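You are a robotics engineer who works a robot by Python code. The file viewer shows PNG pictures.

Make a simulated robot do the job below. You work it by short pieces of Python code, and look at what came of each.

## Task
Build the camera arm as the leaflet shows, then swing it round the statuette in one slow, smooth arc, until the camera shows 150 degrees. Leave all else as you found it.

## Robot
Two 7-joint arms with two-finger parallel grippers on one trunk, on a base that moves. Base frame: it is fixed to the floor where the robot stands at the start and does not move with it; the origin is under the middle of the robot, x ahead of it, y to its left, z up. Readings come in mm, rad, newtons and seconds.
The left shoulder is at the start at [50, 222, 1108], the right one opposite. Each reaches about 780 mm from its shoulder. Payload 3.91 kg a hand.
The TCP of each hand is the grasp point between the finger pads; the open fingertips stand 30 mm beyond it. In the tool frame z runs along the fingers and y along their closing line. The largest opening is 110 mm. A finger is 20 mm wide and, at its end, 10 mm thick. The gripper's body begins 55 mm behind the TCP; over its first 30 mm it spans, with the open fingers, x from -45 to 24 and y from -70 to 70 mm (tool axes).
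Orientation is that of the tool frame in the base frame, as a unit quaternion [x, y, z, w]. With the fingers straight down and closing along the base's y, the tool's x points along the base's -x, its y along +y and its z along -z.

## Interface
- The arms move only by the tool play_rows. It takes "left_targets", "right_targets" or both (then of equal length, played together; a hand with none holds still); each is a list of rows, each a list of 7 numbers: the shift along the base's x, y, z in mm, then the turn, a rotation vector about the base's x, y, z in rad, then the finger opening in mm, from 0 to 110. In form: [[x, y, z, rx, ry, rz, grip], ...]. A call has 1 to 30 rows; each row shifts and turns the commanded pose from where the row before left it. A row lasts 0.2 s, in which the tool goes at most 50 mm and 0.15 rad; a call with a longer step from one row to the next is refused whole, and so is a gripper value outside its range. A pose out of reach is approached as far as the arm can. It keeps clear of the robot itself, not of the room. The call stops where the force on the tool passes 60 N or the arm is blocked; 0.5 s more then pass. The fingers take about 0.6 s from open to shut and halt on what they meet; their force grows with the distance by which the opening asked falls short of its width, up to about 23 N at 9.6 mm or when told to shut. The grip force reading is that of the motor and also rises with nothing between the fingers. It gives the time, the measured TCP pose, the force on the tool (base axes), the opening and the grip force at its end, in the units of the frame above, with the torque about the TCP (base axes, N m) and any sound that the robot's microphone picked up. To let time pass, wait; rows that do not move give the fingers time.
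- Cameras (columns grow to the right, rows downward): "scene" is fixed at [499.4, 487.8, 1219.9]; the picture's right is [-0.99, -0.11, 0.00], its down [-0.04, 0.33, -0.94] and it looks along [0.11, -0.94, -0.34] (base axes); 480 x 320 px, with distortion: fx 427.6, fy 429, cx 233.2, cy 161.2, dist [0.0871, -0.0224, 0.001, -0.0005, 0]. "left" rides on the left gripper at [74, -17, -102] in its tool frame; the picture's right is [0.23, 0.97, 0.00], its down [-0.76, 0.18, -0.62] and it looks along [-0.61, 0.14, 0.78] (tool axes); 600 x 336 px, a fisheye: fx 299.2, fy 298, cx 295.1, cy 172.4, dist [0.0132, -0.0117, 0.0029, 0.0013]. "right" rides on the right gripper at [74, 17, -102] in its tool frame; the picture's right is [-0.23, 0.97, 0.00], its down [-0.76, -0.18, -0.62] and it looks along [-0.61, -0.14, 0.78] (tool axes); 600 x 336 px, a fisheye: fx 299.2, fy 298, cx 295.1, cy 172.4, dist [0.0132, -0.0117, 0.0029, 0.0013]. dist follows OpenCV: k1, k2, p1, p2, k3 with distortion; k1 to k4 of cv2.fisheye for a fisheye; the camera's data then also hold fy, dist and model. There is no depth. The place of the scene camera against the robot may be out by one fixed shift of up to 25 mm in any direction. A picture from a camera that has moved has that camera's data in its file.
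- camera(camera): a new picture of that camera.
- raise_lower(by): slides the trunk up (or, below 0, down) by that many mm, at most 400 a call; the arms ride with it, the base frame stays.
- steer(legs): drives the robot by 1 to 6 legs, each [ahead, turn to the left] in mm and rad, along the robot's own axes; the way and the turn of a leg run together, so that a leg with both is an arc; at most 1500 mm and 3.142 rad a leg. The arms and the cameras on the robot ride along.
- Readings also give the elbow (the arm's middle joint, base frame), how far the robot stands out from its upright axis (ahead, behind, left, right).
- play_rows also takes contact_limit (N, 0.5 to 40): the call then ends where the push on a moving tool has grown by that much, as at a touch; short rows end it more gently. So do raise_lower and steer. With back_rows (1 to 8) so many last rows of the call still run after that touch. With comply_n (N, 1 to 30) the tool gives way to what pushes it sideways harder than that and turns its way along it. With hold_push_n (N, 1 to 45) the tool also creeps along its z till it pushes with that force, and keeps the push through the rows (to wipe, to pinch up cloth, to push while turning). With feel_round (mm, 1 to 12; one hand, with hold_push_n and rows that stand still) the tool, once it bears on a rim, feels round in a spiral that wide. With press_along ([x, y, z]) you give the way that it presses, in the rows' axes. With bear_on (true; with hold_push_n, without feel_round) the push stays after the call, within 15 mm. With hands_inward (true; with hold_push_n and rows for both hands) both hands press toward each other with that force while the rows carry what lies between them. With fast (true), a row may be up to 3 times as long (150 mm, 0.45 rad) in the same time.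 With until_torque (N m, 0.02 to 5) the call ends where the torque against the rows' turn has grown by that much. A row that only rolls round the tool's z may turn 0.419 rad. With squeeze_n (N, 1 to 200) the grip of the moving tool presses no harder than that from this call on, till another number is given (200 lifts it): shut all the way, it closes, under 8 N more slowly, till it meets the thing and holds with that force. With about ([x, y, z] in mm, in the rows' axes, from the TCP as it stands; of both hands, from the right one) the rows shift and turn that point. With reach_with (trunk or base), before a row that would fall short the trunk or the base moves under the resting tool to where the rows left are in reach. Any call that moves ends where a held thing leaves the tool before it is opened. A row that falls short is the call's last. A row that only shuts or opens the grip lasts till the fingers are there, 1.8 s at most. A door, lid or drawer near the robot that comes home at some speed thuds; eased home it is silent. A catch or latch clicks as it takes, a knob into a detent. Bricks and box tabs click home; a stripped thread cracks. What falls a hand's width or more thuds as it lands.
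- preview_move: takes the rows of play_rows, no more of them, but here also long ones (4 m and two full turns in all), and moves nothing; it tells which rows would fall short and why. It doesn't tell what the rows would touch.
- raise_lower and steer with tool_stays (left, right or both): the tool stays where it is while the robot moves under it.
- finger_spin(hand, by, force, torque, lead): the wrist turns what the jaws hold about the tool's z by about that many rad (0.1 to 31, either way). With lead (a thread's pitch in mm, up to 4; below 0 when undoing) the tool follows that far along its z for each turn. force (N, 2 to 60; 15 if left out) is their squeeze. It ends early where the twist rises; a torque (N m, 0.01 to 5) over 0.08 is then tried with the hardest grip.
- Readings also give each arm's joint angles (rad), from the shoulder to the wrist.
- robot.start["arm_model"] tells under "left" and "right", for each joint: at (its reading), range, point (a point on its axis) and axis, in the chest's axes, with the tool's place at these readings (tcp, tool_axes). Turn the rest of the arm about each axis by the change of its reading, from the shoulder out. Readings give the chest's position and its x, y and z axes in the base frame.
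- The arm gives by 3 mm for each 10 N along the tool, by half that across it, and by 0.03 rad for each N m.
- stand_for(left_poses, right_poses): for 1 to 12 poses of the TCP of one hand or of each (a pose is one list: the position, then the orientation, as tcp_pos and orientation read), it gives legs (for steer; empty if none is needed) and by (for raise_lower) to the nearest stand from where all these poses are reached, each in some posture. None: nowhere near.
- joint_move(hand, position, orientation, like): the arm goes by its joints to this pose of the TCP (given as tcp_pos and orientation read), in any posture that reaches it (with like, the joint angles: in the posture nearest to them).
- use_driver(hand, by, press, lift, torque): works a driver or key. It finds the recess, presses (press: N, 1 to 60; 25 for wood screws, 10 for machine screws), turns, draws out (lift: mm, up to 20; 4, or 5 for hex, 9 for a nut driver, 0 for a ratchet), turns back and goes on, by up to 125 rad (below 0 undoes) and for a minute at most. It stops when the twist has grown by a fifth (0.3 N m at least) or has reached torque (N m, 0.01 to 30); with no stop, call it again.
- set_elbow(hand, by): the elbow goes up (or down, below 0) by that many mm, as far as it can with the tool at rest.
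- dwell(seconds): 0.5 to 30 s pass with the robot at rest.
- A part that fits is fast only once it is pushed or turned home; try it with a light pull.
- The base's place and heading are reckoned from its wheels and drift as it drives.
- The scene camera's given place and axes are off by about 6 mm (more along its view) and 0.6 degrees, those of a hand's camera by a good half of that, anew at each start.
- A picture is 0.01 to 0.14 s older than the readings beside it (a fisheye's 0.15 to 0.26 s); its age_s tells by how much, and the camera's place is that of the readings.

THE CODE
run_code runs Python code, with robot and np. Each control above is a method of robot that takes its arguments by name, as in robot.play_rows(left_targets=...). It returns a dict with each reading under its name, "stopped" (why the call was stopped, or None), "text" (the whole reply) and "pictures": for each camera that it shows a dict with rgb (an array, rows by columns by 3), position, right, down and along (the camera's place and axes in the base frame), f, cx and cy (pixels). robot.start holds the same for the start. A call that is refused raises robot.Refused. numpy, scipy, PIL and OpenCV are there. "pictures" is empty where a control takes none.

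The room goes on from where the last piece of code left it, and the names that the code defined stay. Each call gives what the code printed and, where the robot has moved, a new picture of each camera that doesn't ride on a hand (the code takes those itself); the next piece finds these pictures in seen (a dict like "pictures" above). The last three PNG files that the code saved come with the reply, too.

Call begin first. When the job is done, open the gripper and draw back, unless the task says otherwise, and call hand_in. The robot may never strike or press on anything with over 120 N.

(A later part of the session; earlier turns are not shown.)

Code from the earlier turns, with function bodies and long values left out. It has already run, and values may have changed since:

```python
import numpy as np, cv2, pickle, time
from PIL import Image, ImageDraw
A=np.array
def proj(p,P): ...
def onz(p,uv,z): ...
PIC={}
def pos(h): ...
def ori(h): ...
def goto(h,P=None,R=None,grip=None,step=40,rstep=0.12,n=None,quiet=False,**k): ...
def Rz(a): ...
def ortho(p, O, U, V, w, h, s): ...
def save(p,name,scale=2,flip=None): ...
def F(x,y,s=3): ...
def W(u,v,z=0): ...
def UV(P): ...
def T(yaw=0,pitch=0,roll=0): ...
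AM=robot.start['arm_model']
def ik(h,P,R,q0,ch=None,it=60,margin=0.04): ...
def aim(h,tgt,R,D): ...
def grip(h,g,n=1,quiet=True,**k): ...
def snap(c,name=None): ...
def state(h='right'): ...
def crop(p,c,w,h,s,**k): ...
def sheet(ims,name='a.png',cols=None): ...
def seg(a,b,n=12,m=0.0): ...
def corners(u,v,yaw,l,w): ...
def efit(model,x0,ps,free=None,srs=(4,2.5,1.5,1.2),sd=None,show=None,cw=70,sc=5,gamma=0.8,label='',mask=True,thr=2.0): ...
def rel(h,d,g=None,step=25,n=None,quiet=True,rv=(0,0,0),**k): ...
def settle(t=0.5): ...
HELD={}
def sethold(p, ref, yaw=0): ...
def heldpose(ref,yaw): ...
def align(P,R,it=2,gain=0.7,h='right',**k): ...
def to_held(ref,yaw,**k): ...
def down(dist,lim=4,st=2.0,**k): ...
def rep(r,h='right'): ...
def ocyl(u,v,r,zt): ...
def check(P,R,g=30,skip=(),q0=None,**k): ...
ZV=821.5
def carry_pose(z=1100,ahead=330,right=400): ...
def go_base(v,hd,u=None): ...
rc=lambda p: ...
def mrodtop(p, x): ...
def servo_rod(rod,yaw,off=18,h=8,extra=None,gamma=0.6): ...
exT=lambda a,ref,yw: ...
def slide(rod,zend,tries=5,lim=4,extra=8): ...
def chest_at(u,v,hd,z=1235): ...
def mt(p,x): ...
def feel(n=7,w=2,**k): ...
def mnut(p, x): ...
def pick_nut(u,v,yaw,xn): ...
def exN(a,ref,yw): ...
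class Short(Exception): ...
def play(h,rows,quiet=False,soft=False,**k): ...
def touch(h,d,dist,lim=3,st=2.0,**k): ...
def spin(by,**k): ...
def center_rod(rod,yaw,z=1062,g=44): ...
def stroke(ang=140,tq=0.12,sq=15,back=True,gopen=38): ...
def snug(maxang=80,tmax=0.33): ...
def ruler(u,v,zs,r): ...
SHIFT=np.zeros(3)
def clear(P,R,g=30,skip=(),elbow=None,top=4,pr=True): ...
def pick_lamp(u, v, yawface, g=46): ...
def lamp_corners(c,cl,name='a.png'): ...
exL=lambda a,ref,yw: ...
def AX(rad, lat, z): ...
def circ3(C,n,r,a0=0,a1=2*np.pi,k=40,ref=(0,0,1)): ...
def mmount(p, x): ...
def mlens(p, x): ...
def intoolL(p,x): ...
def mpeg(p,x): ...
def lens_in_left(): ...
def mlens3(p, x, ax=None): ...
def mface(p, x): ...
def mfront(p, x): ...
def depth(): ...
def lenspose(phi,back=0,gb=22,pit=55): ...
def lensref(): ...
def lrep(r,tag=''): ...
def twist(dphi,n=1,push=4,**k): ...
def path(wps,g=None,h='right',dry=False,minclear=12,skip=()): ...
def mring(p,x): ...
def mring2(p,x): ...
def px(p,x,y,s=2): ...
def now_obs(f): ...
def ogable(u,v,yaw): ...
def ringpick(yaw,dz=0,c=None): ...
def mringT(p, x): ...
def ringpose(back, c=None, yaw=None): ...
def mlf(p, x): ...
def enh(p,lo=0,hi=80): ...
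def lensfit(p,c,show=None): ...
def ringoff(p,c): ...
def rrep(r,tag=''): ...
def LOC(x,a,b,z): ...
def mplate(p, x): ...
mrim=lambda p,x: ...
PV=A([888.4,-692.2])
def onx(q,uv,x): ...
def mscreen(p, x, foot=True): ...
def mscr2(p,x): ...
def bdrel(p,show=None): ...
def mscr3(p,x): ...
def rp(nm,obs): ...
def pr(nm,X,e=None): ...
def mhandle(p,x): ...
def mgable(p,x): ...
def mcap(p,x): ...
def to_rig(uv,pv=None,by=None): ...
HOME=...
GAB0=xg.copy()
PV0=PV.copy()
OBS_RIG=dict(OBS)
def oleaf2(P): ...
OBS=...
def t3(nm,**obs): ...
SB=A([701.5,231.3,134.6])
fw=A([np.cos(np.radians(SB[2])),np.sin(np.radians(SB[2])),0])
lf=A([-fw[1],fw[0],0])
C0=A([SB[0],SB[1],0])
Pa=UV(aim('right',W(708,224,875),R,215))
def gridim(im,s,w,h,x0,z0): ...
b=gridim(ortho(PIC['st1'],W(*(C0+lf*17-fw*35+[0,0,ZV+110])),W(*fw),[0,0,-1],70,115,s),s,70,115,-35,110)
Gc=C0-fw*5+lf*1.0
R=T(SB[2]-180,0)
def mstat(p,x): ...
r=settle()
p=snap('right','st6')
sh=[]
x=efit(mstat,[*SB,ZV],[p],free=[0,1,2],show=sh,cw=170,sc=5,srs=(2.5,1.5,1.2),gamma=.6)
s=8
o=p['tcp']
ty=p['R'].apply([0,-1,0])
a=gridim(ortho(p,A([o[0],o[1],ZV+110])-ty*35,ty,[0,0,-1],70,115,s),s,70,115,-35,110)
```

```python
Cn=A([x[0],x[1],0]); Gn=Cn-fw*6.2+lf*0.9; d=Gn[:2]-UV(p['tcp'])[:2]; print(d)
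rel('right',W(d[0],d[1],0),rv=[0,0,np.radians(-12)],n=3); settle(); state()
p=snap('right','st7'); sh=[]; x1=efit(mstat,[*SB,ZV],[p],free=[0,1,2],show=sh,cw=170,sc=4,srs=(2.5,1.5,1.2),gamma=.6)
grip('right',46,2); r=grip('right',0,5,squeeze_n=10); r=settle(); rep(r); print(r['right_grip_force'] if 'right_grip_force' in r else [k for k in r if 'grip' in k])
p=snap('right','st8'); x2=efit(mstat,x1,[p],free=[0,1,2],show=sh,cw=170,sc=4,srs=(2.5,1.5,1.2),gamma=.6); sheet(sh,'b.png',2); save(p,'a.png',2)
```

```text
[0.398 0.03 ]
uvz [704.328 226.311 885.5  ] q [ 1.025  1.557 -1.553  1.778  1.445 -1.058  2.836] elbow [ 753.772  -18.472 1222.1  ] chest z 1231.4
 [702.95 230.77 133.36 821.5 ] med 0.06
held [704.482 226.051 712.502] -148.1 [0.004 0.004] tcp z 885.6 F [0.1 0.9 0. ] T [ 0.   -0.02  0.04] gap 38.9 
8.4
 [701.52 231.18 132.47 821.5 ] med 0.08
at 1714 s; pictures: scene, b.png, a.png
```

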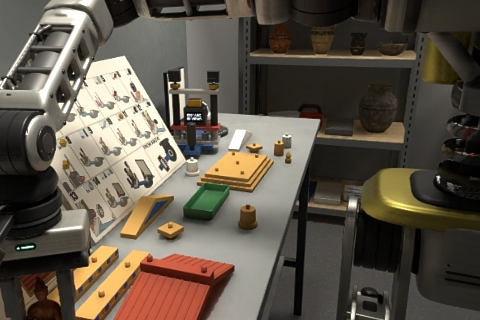

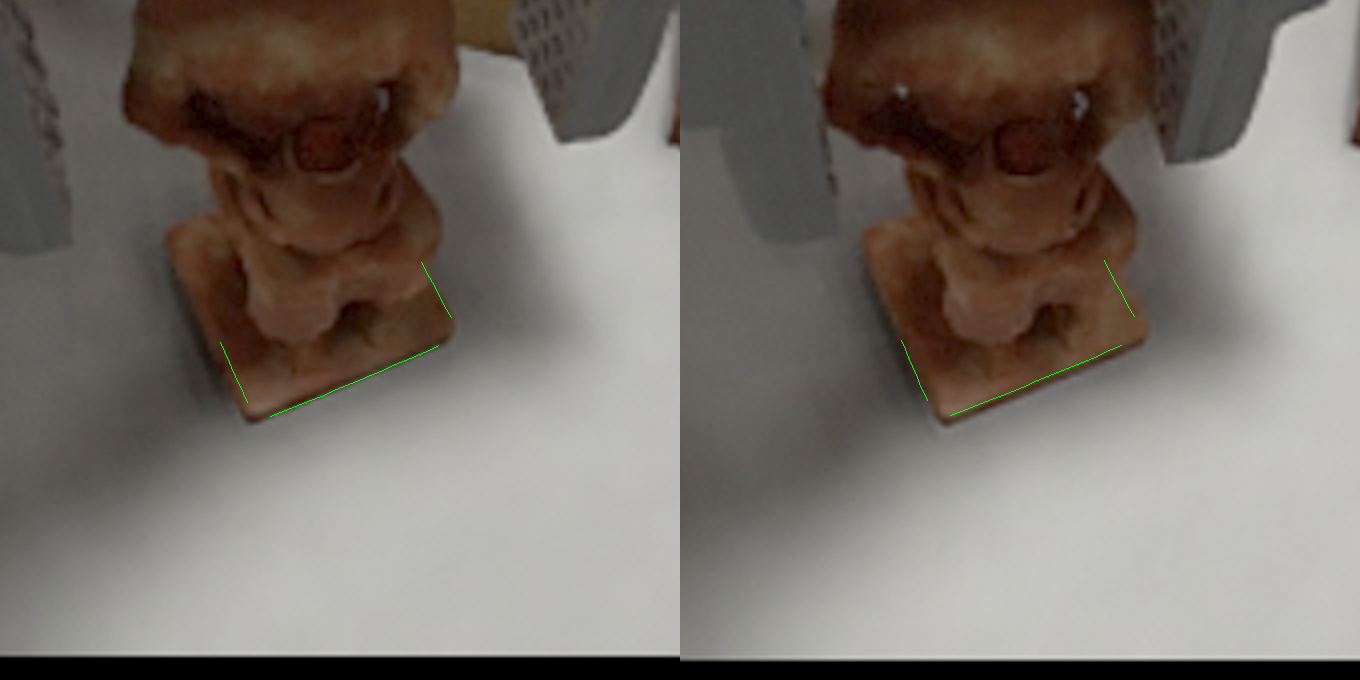

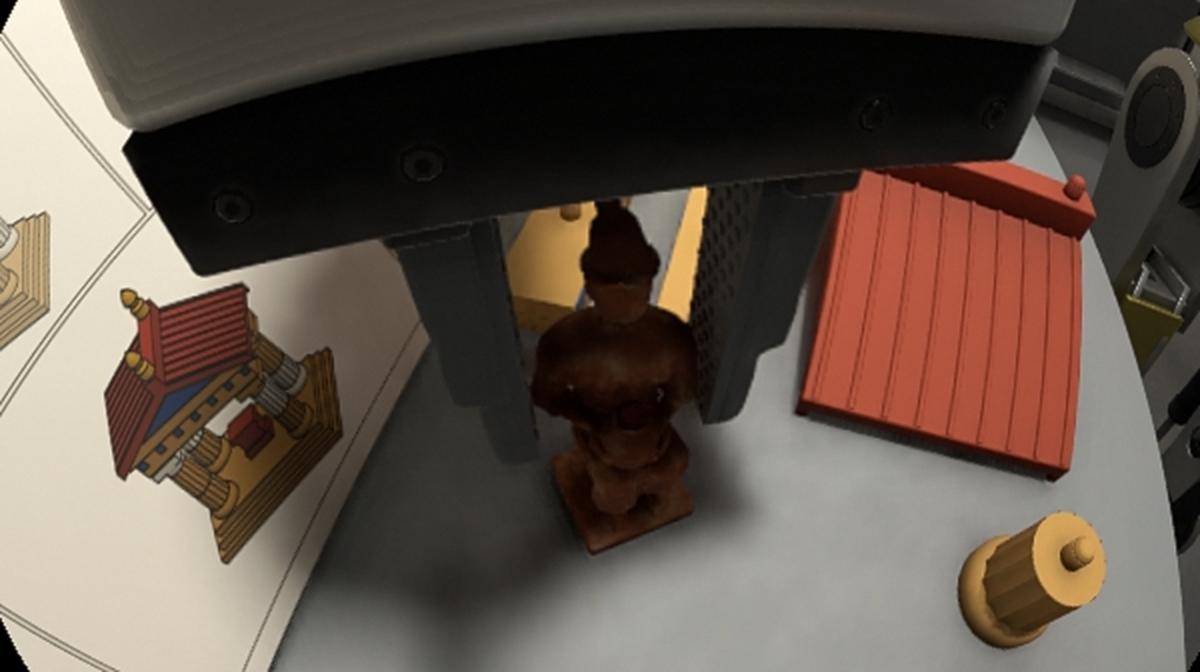

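```python
r=grip('right',0,3,squeeze_n=16); r=settle(); rep(r)
p=snap('right','st8'); sh=[]
x0=x1.copy(); x0[:2]+=(lf*1.8)[:2]+(UV(p['tcp'])-UV(PIC['st7']['tcp']))[:2]
x2=efit(mstat,x0,[p],free=[0,1,2],show=sh,cw=170,sc=4,srs=(2.5,1.5,1.2),gamma=.6)
sethold(p,[x2[0],x2[1],ZV],x2[2])
rel('right',[0,0,12],step=3); r=settle(); rep(r); rel('right',[0,0,50],step=10); r=settle(); rep(r)
p=snap('right','st9'); h=UV(p['tcp']+p['R'].apply(HELD['t'])); x3=efit(mstat,[h[0],h[1],x2[2],h[2]],[p],free=[0,1,2],show=sh,cw=170,sc=4,srs=(2.5,1.5,1.2),gamma=.6); print(h)
sheet(sh,'b.png',2); save(p,'a.png',2)
```

```text
held [704.482 226.051 712.502] -148.1 [0.004 0.004] tcp z 885.6 F [ 0.7 -1.2 -0.6] T [-0.01 -0.02 -0.04] gap 38.3 
 [699.65 231.2  132.54 821.5 ] med 0.09
held at [ 7.314 -1.319 63.64 ] tilt [ 0.    -0.004 -1.   ]
held [700.615 232.222 835.063] 132.5 [0.    0.001] tcp z 898.7 F [-0.1 -0.4 -0.2] T [0.   0.   0.03] gap 38.3 
held [699.313 233.361 885.468] 132.5 [-0.001 -0.001] tcp z 949.1 F [-0.3  0.5 -1.1] T [-0.03 -0.   -0.03] gap 38.3 
 [700.27 232.78 133.01 885.41] med 0.11
[700.155 232.687 885.413]
at 1718 s; pictures: scene, b.png, a.png
```

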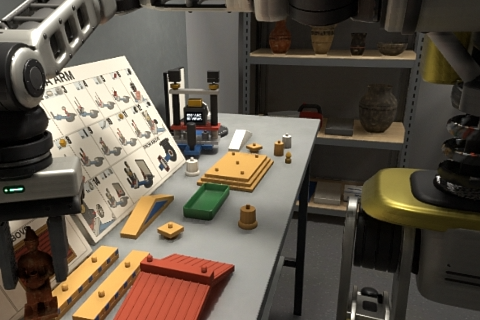

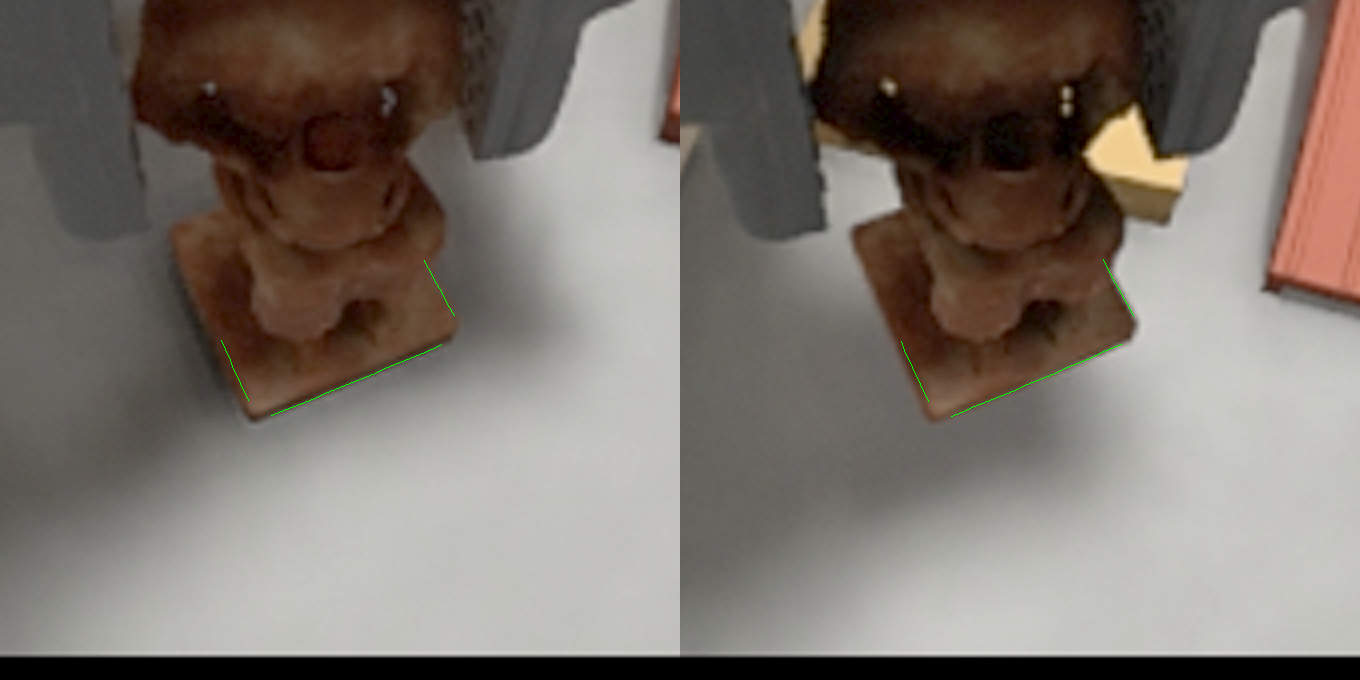

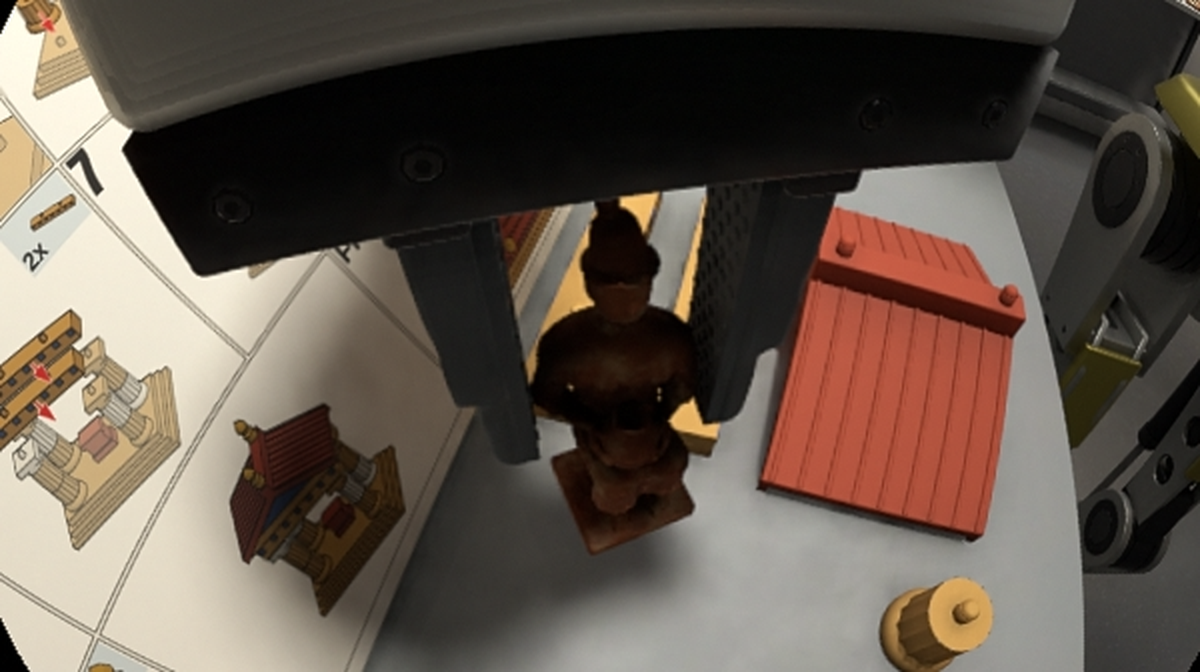

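```python
def swingpose(ang,pit=18,yoff=26,ztcp=927,pv=None,rad=244.3,zg=908):
    pv=PV if pv is None else pv; a=np.radians(ang); H=A([pv[0]-rad*np.sin(a),pv[1]+rad*np.cos(a),zg])
    R=T(ang-90+yoff,pit); s=(ztcp-zg)/np.cos(np.radians(pit))
    return W(*H)-R.apply([0,0,s]),R
lo,hi=A(AM['right']['range']).T; print(lo,hi)
def scan(u,v,hd,pit=18,yoff=26,z=1235,pr=False):
    ch=chest_at(u,v,hd,z); q=A([1.2,0.6,-1.3,1.2,1.1,-1.7,2.0]); Qs=[]; em=0
    for ang in np.arange(14,166,5):
        P,R=swingpose(ang,pit,yoff); q,e,pts=ik('right',P,R,q,ch,it=100); Qs.append(q); em=max(em,e)
        if pr: print(ang,round(e,1),q.round(2),UV(pts[3]).round())
    Qs=A(Qs); mg=np.minimum(Qs-lo,hi-Qs).min(0)
    return round(em,1),'elbow %.2f..%.2f'%(Qs[:,3].min(),Qs[:,3].max()),'margins',mg.round(2),'maxstep',np.abs(np.diff(Qs,axis=0)).max().round(2),'sh',UV(pts[1]).round()
for u,v,hd in [(240,-480,10),(240,-520,15),(230,-520,20),(200,-560,30),(150,-600,40),(240,-500,0),(260,-500,10),(180,-580,35),(130,-620,46)]:
    print((u,v,hd),*scan(u,v,hd))
```

```text
[-1.152 -0.401 -2.566  0.035 -2.862 -2.007 -3.002] [2.967 2.566 2.566 2.513 2.862 2.007 3.002]
(240, -480, 10) 44.7 elbow 0.37..2.26 margins [1.65 0.42 0.87 0.25 0.77 0.41 0.85] maxstep 0.32 sh [ 328. -690. 1235.]
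(240, -520, 15) 0.1 elbow 0.61..2.32 margins [1.7  0.42 0.89 0.2  0.86 0.39 1.  ] maxstep 0.28 sh [ 346. -722. 1235.]
(230, -520, 20) 0.1 elbow 0.63..2.34 margins [1.72 0.57 0.93 0.17 0.83 0.39 0.99] maxstep 0.27 sh [ 353. -712. 1235.]
(200, -560, 30) 0.2 elbow 0.74..2.35 margins [1.71 0.68 0.98 0.17 0.74 0.4  1.03] maxstep 0.28 sh [ 354. -727. 1235.]
(150, -600, 40) 0.1 elbow 0.47..2.26 margins [1.67 0.63 0.91 0.25 0.56 0.45 0.96] maxstep 0.34 sh [ 331. -738. 1235.]
(240, -500, 0) 34.8 elbow 0.07..2.12 margins [1.49 0.04 0.57 0.04 0.47 0.5  0.79] maxstep 0.58 sh [ 290. -722. 1235.]
(260, -500, 10) 0.1 elbow 0.56..2.32 margins [1.67 0.4  0.85 0.19 0.86 0.38 0.96] maxstep 0.3 sh [ 348. -710. 1235.]
(180, -580, 35) 0.2 elbow 0.71..2.32 margins [1.7  0.65 0.96 0.19 0.67 0.41 1.03] maxstep 0.29 sh [ 348. -733. 1235.]
(130, -620, 46) 0.2 elbow 0.33..2.24 margins [1.66 0.56 0.73 0.27 0.33 0.47 0.89] maxstep 0.42 sh [ 325. -738. 1235.]
at 1718 s; pictures: none, as the robot has not moved
```

```python
OBS.pop('stat')
Pc=UV(carry_pose(1135,330,400)); print(Pc)
r=path([((690,230,1040),T(-50,0)),((660,235,1110),T(0,0)),(Pc,T(45,0))])
if r:
    r=go_base(-560,30,u=200); state(); rep(r)
    p=snap('right','n0'); save(p,'a.png',2)
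```

```text
[ 625.918  239.555 1135.   ]
worst (62.3, 'low', 'fingers', array([702., 228., 967.])) ik 0.2 [ 1.4   1.52 -1.07  2.03  1.72 -1.88  1.33]
base uv [ 200.225 -569.609] hd 30.56 None stands [388.0, 293.0, 560.0, 580.0]
uvz [ 687.682 -740.235 1134.4  ] q [ 1.309  1.518 -0.983  2.03   1.712 -1.869  1.328] elbow [ 537.324 -973.08  1235.5  ] chest z 1234.8
held [ 679.915 -739.304 1070.807] 174.9 [ 0.004 -0.008] tcp z 1134.4 F [-0.4  0.3 -0.9] T [0.01 0.   0.  ] gap 38.3
at 1730 s; pictures: scene, a.png
```

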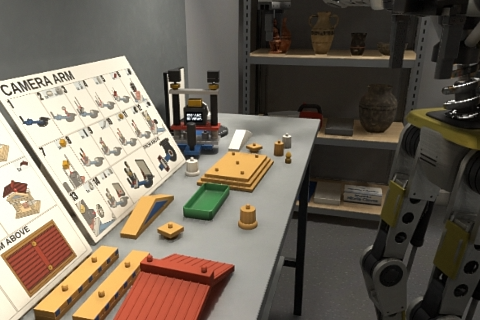

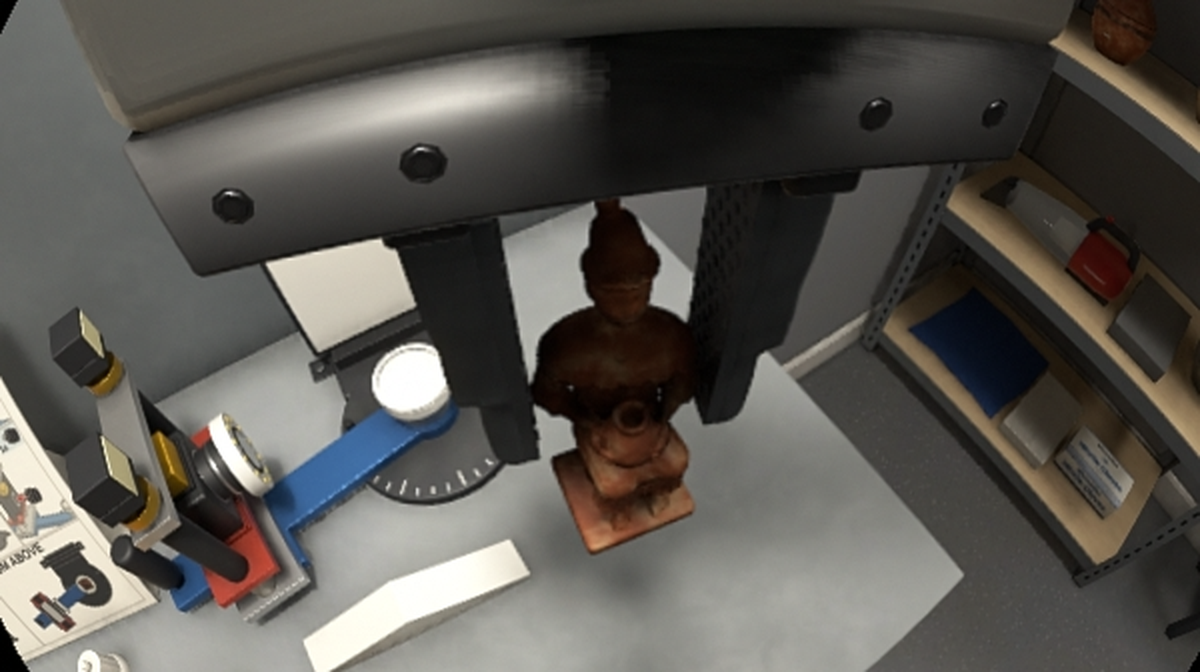

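```python
p=PIC['n0']
d0=UV(onz(p,F(411,378,2),884)); print('dish',d0)
for c in [(512,541),(529,572),(305,643)]: print(UV(onz(p,F(*c,2),830.2)).round(1))
for c in [(963,573)]: print('table corner',UV(onz(p,F(*c,2),ZV)).round(1))
sh=[]
xd=efit(mrim,[d0[0],d0[1],884,29.15],[p],free=[0,1],srs=(3,2,1.5),show=sh,cw=100,sc=4)
g0=GAB0.copy(); g0[:2]+=xd[:2]-PV0
xg=efit(mgable,g0,[p],free=[0,1,2],srs=(5,3,2,1.5),show=sh,cw=200,sc=2); sheet(sh,'a.png',2)
```

```text
dish [ 889.822 -685.486  884.   ]
[ 765.4 -704.4  830.2]
[ 739.6 -705.5  830.2]
[ 753.8 -535.6  830.2]
table corner [ 569.1 -982.1  821.5]
 [ 892.02 -684.77  884.     29.15] med 0.23
 [ 746.63 -620.07   93.88   85.11   15.1   830.2   862.37] med 0.12
at 1730 s; pictures: a.png
```

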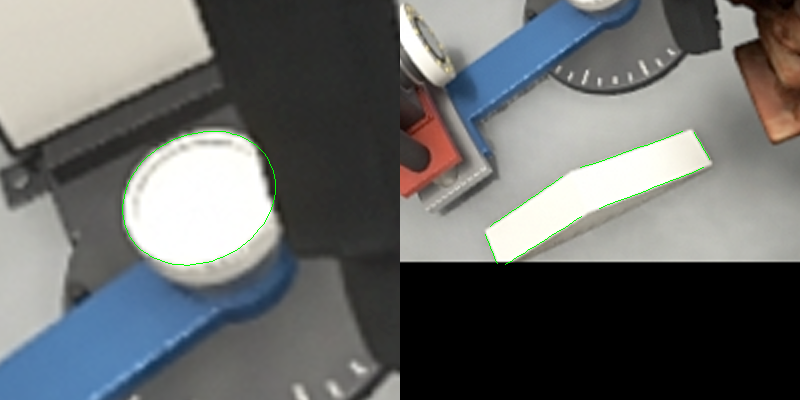

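```python
EP={'pv':A([892.0,-684.8]),'d':1.0,'arm':0.0}
def prev(P,extra=0.0):
    P=P+SHIFT; a=np.radians(-(EP['d']+extra)); c,s=np.cos(a),np.sin(a); x=P[:,0]-EP['pv'][0]; y=P[:,1]-EP['pv'][1]
    return np.stack([PV0[0]+c*x-s*y,PV0[1]+s*x+c*y,P[:,2]],1)-SHIFT
ARMPARTS=['handle','rodN','rodF','plate','boss','cam','red','batt','tubeF','tubeN','bar','nutF','nutN','lampN','lampF','ring']
def mkobs():
    o={}
    for k,f in OBS_RIG.items():
        o[k]=(lambda f:(lambda P:f(prev(P,EP['arm']))))(f) if k in ARMPARTS else (lambda f:(lambda P:f(prev(P))))(f)
    return o
OBS_RIG['handle']=now_obs(ocyl(829.9,-455.1,12,918)); OBS_RIG.pop('foot',None)
OBS=mkobs(); print(list(OBS))
PV=EP['pv'].copy(); BY=2.9+EP['d']
P,R=heldpose((PV[0]-45,PV[1]-45,935),180+BY); print(UV(P))
r=path([((780,-735,1080),R),(UV(P),R)])
if r:
    p=snap('right','n1'); sh=[]; xd=efit(mrim,[*PV,884,29.15],[p],free=[0,1],srs=(3,2,1.5),show=sh,cw=140,sc=4); save(p,'a.png',2); state()
```

```text
['wall', 'table', 'leaflet', 'handle', 'rodN', 'rodF', 'dish', 'gable', 'plate', 'big', 'cols', 'boss', 'cam', 'red', 'batt', 'tubeF', 'tubeN', 'bar', 'nutF', 'nutN', 'lampN', 'lampF', 'cap', 'ring', 'screen']
[ 854.463 -729.068  998.632]
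worst (82.0, 'screen', 'body', array([ 854., -729.,  999.])) ik 0.0 [ 1.18  1.11 -1.13  1.25  1.38 -1.6   0.74]
 [ 891.87 -685.03  884.     29.15] med 0.12
uvz [ 854.058 -730.353  997.4  ] q [ 1.15   1.103 -1.096  1.248  1.361 -1.602  0.742] elbow [ 609.907 -882.236 1182.3  ] chest z 1234.8
at 1733 s; pictures: scene, a.png
```

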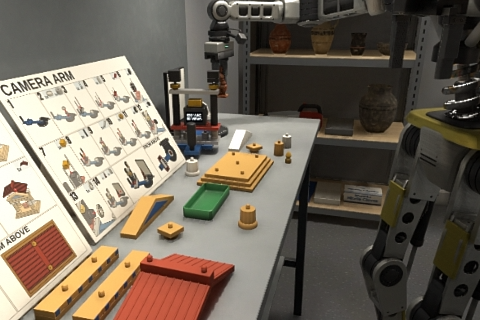

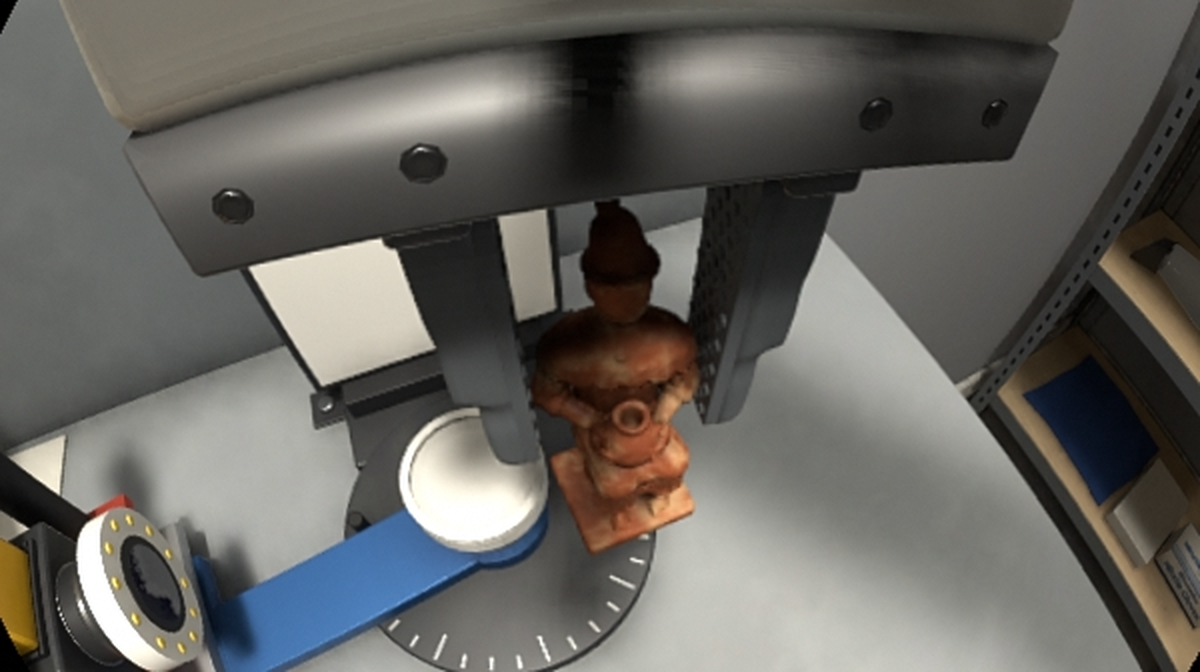

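```python
PV=A([891.9,-684.95])
P,R=heldpose((PV[0],PV[1],915),180+BY); goto('right',P,R,quiet=True,step=20)
to_held((PV[0],PV[1],893),180+BY,step=10); settle()
p=snap('right','n2'); sh=[]; xd=efit(mrim,[*PV,884,29.15],[p],free=[0,1],srs=(3,2,1.5))
h=UV(p['tcp']+p['R'].apply(HELD['t']))
def mstat2(p,x):
    C=corners(x[0],x[1],x[2],30.4,31.6); z=x[3]; a,b=A(C[0]),A(C[3]); a2,b2=A(C[1]),A(C[2])
    return [seg([*a,z+.5],[*b,z+.5],18,.08),seg([*a,z+3.5],[*(a+(a2-a)*.35),z+3.5],8,.15),seg([*b,z+3.5],[*b2,z+3.5],16,.08),seg([*b2,z+3.5],[*(b2+(a2-b2)*.25),z+3.5],6,.15)]
xs_=efit(mstat2,[h[0],h[1],180+BY,h[2]],[p],free=[0,1,2],srs=(2.5,1.5,1.2)); print(h)
crop(p,proj(p,W(*h)[None])[0],150,150,6,lines=mrim(p,xd)+mstat2(p,xs_),gamma=.8).save('a.png'); print('go',xd[:2]-xs_[:2])
```

```text
held [ 892.562 -685.009  893.519] -176.01616637983707 [-0.007  0.   ]
 [ 891.81 -686.75  884.     29.15] med 0.14
 [ 892.17 -686.25  183.73  893.55] med 0.09
[ 892.341 -687.346  893.545]
go [-0.36  -0.497]
at 1738 s; pictures: scene, a.png
```

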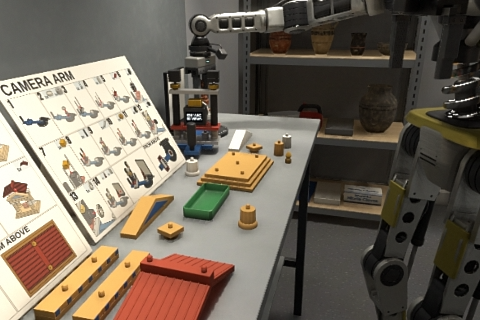

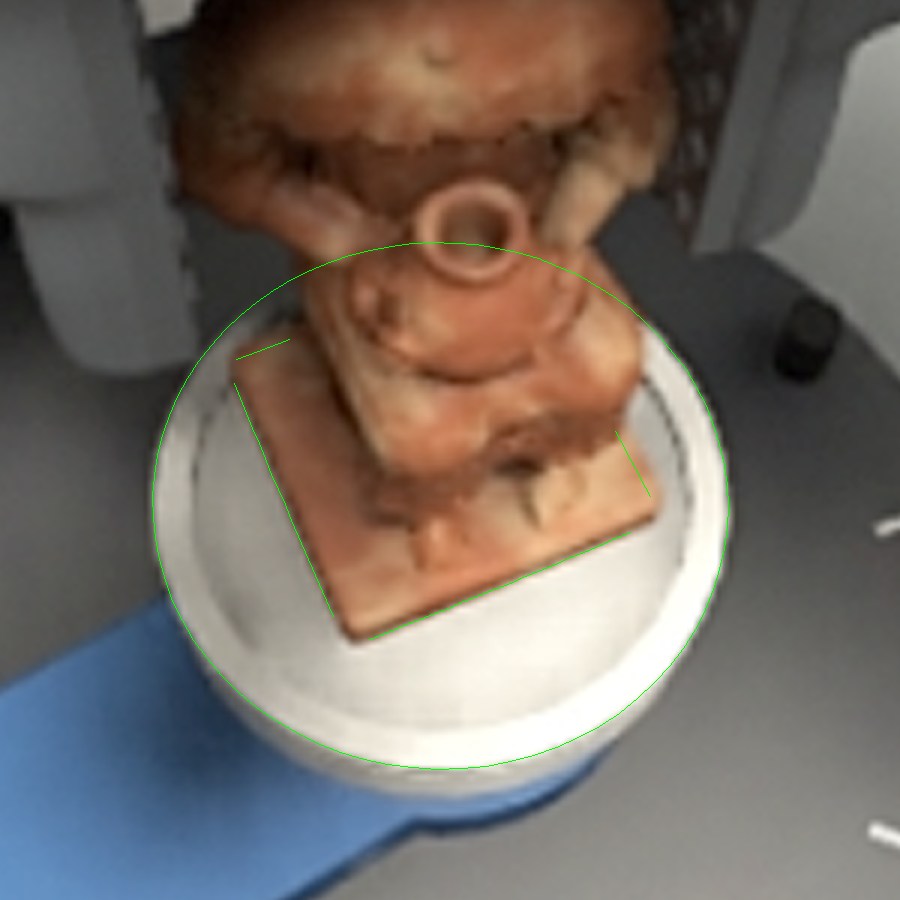

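```python
rel('right',W(-0.4,0,-4),n=2); settle()
r=down(14,lim=2.0,st=0.7); r=settle(); rep(r)
p=snap('right','n3'); xd=efit(mrim,[*PV,884,29.15],[p],free=[0,1],srs=(3,2,1.5)); h=UV(p['tcp']+p['R'].apply(HELD['t'])); print(h)
xs_=efit(mstat2,[h[0],h[1]+0.8,180+BY,h[2]],[p],free=[0,1,2],srs=(2.5,1.5,1.2))
crop(p,proj(p,W(*h)[None])[0],150,150,6,lines=mrim(p,xd)+mstat2(p,xs_),gamma=.8).save('a.png')
```

```text
held [ 891.947 -685.884  883.133] -176.0 [-0.005  0.   ] tcp z 946.8 F [0.5 0.4 0.3] T [ 0.    0.   -0.02] gap 38.3 STOP
  > stopped in row 12 (right hand): the force on the tool changed by as much as was asked
held [ 891.946 -685.869  883.133] -176.1 [-0.005  0.   ] tcp z 946.8 F [ 0.3 -0.3  0.3] T [-0.01  0.01  0.03] gap 38.3 
 [ 893.8  -685.39  884.     29.15] med 0.23
[ 892.754 -685.535  883.736]
 [ 892.56 -684.44  183.68  883.74] med 0.1
at 1742 s; pictures: scene, a.png
```

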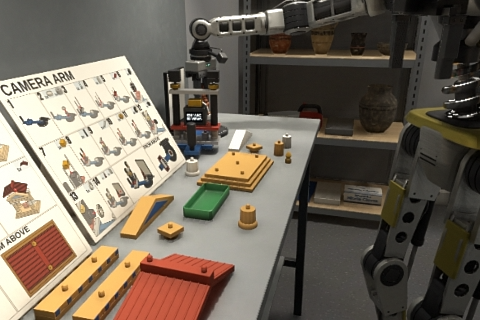

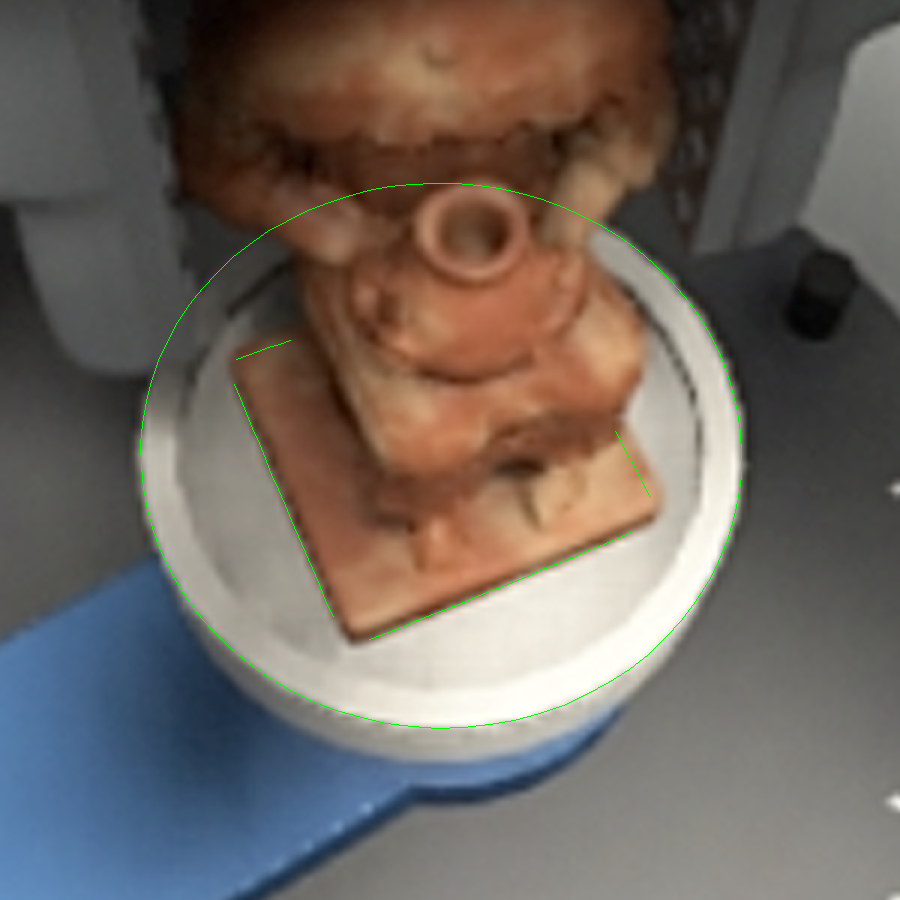

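```python
r=down(4,lim=3.0,st=0.5); r=settle(1.0); rep(r)
p=snap('right','n4'); xd=efit(mrim,[*PV,884,29.15],[p],free=[0,1],srs=(3,2,1.5)); h=UV(p['tcp']+p['R'].apply(HELD['t'])); print(h)
xs_=efit(mstat2,[h[0],h[1]+0.8,180+BY,h[2]],[p],free=[0,1,2],srs=(2.5,1.5,1.2))
crop(p,proj(p,W(*h)[None])[0],150,150,6,gamma=1.2).save('a.png')
```

```text
held [ 891.947 -685.884  882.933] -176.0 [-0.005  0.   ] tcp z 946.6 F [0.6 1.1 0.6] T [-0.02  0.03  0.03] gap 38.3 STOP
  > stopped in row 5 (right hand): the force on the tool changed by as much as was asked
held [ 892.058 -685.955  882.933] -176.1 [-0.005  0.   ] tcp z 946.6 F [ 0.3 -0.7  0.1] T [-0.01  0.01  0.02] gap 38.3 
 [ 893.76 -685.46  884.     29.15] med 0.19
[ 892.839 -685.623  883.546]
 [ 892.4  -684.48  183.72  883.55] med 0.08
at 1745 s; pictures: scene, a.png
```

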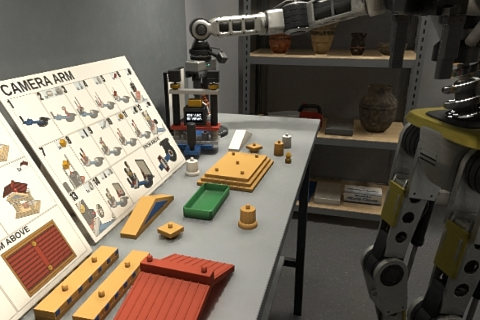

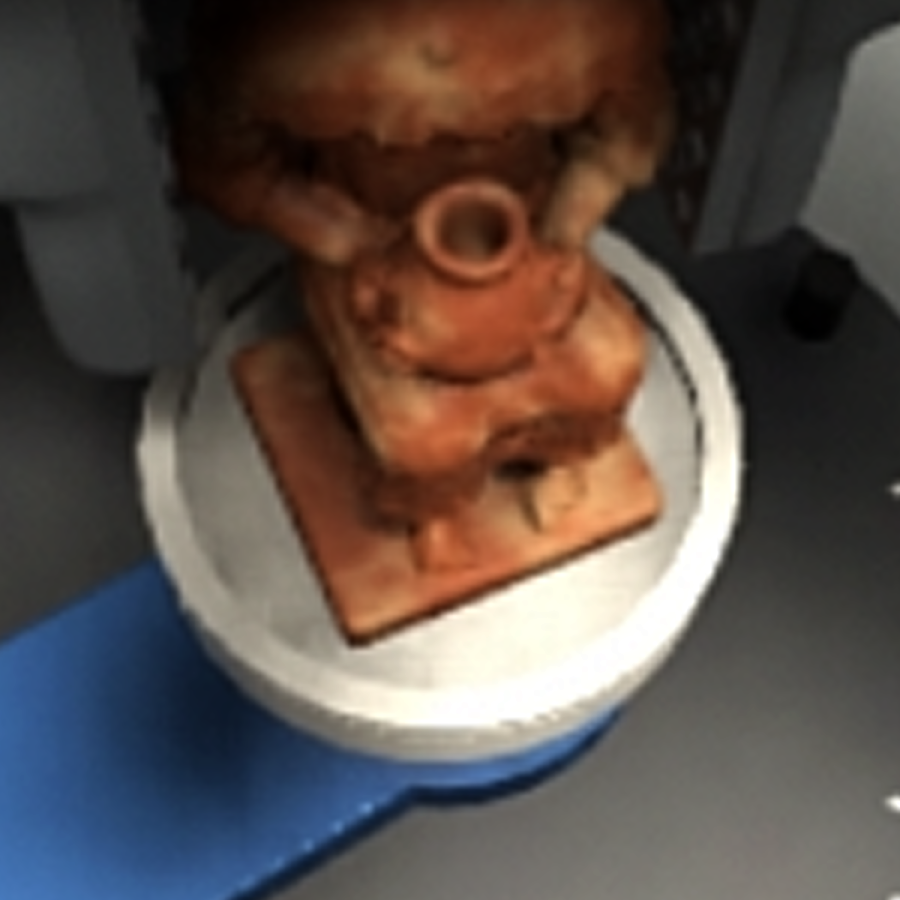

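```python
r=play('right',[[0,0,0,0,0,0,g] for g in (36,40,44,48,54,62,62)],quiet=True); r=settle(); rep(r)
p=snap('right','n5'); a=crop(p,proj(p,W(*h)[None])[0]+[0,30],150,190,4,gamma=1.0)
r=rel('right',[0,0,85],step=10); r=settle()
p=snap('right','n6'); b=crop(p,proj(p,W(PV[0],PV[1],915)[None])[0],150,190,4,gamma=1.0); sheet([a,b],'a.png',2); rep(r)
OBS_RIG['statue']=now_obs(ocyl(PV0[0]+3,PV0[1],25,985)); OBS=mkobs()
```

```text
held [ 892.058 -685.955  882.933] -176.1 [-0.005  0.   ] tcp z 946.6 F [-0.9  0.9  0.5] T [0.02 0.01 0.02] gap 62.2 
held [ 892.209 -686.211  966.632] -176.1 [-0.005 -0.002] tcp z 1030.3 F [-0.2  0.1  0.3] T [ 0.    0.   -0.02] gap 62.2
at 1750 s; pictures: scene, a.png
```

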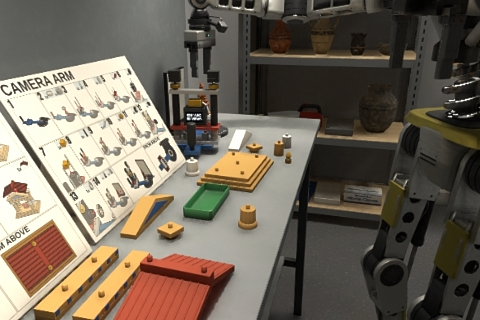

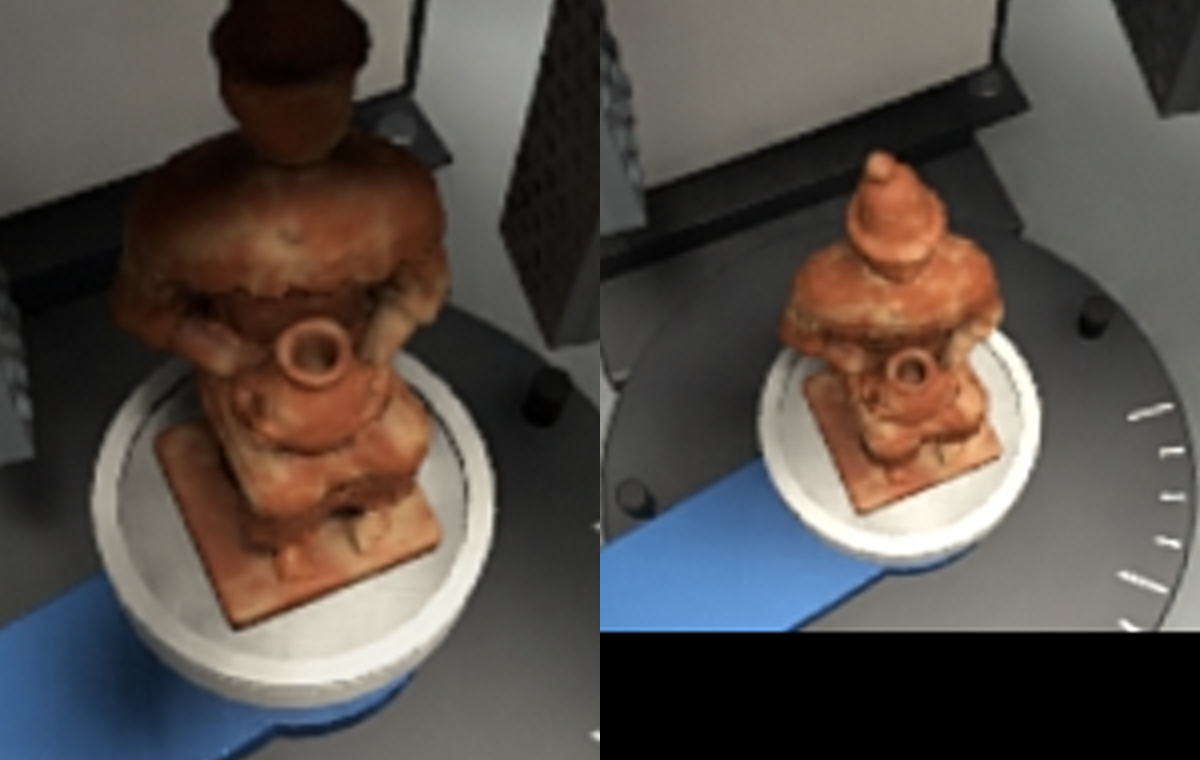

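```python
def from_rig(k): 
    d,yw=HOME[k]; return np.r_[PV+Rz(BY).apply(np.r_[d,0])[:2],yw+BY]
gh=from_rig('gable'); print(gh, from_rig('cap'))
R=T(gh[2],0)
check(W(gh[0],gh[1],858),R,52,skip=('table','gable'))
r=path([((830,-700,1060),T(10,0)),((755,-670,1030),T(70,0)),((gh[0],gh[1]-15,960),R),((gh[0],gh[1],915),R)],g=54,minclear=10)
if r:
    p=snap('right','g1'); sh=[]; g0=GAB0.copy(); g0[:3]=gh; xg=efit(mgable,g0,[p],free=[0,1,2],srs=(3,2,1.5),show=sh,cw=300,sc=3); print(UV(p['tcp'])); sheet(sh,'a.png',1)
```

```text
[ 747.64  -620.333   93.89 ] [ 687.259 -555.758   57.116]
ik 0.0 [ 0.92  0.97 -1.28  1.54  1.21 -1.31 -0.54] elbow [ 606. -858. 1129.] [(13.1, 'ring', 'body'), (21.3, 'red', 'body'), (22.5, 'lampN', 'body2'), (24.5, 'bar', 'body2')]
worst (22.3, 'ring', 'body', array([ 748., -620.,  915.])) ik 0.2 [ 1.    1.03 -1.23  1.65  1.27 -1.43 -0.51]
 [ 747.47 -619.51   93.84   85.11   15.1   830.2   862.37] med 0.24
[ 747.241 -620.982  916.122]
at 1756 s; pictures: scene, a.png
```

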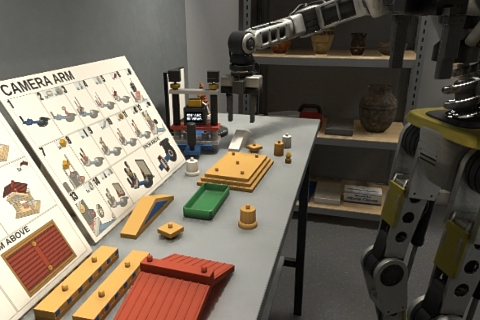

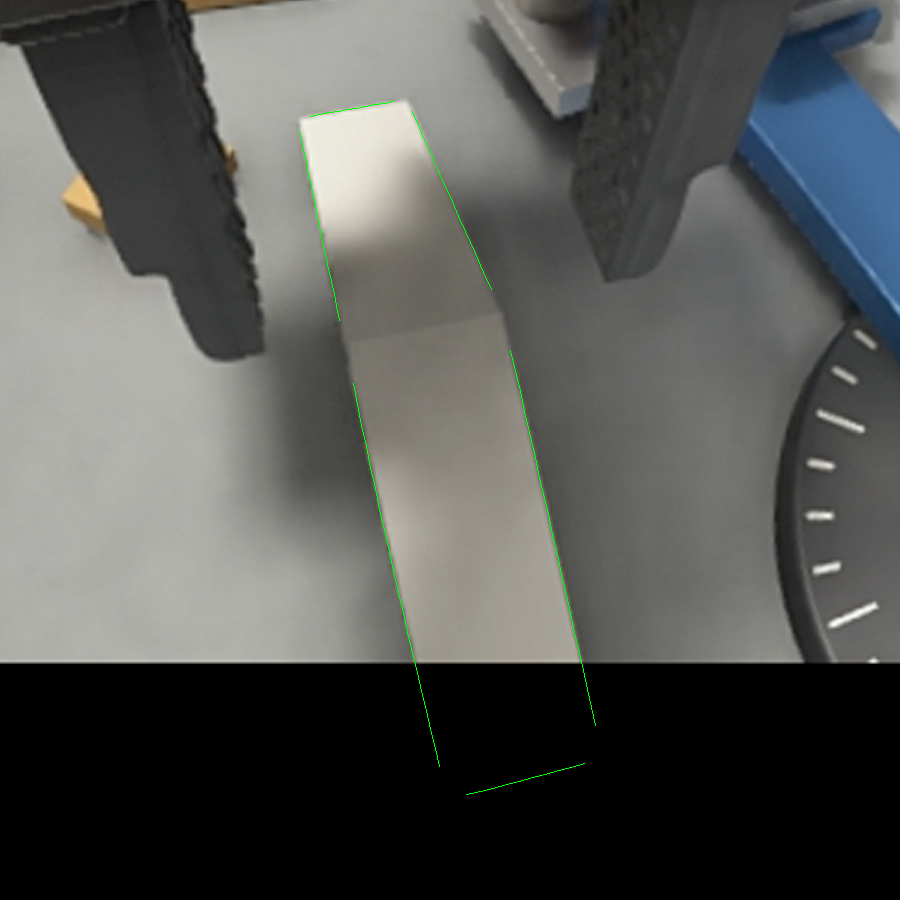

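```python
GHOME=xg[:3].copy()
d=xg[:2]-UV(p['tcp'])[:2]; rel('right',W(d[0],d[1],-10)); r=down(47,lim=3,st=4)
r=grip('right',0,4,squeeze_n=20); r=settle(); rep(r)
GTCP=(pos('right').copy(),ori('right')); print(UV(GTCP[0]))
rel('right',[0,0,10],step=4); rel('right',[0,0,40],step=10); r=settle(); rep(r)
p=snap('right','g2'); save(p,'a.png',2)
OBS_RIG.pop('gable'); OBS=mkobs()
GPARK=A([602,-865.]); R=GTCP[1]
r=path([((720,-720,910),R),((GPARK[0],GPARK[1],905),R)],minclear=10)
if r: p=snap('right','g3'); save(p,'b.png',2); state()
```

```text
held [ 748.917 -627.842  795.019] -75.9 [ 0.004 -0.006] tcp z 858.7 F [ 0.3 -0.1  0.4] T [0.01 0.01 0.04] gap 54.3 
held [ 748.818 -627.855  794.819] -75.9 [ 0.004 -0.006] tcp z 858.5 F [-0.4  0.   0.2] T [0.02 0.   0.01] gap 30.0 
[ 747.042 -621.006  858.5  ]
held [ 750.104 -626.168  844.319] -75.9 [ 0.004 -0.006] tcp z 908.0 F [-0.4 -0.3 -1.9] T [-0.   -0.04 -0.01] gap 30.0 
worst (24.4, 'ring', 'body', array([ 744., -636.,  908.])) ik 0.0 [ 0.67  1.92 -1.49  2.16  1.36 -0.77 -0.77]
uvz [ 598.975 -863.33   902.9  ] q [ 0.677  1.923 -1.492  2.162  1.351 -0.77  -0.763] elbow [  457.64  -1003.935  1303.1  ] chest z 1236.5
at 1768 s; pictures: scene, a.png, b.png
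```

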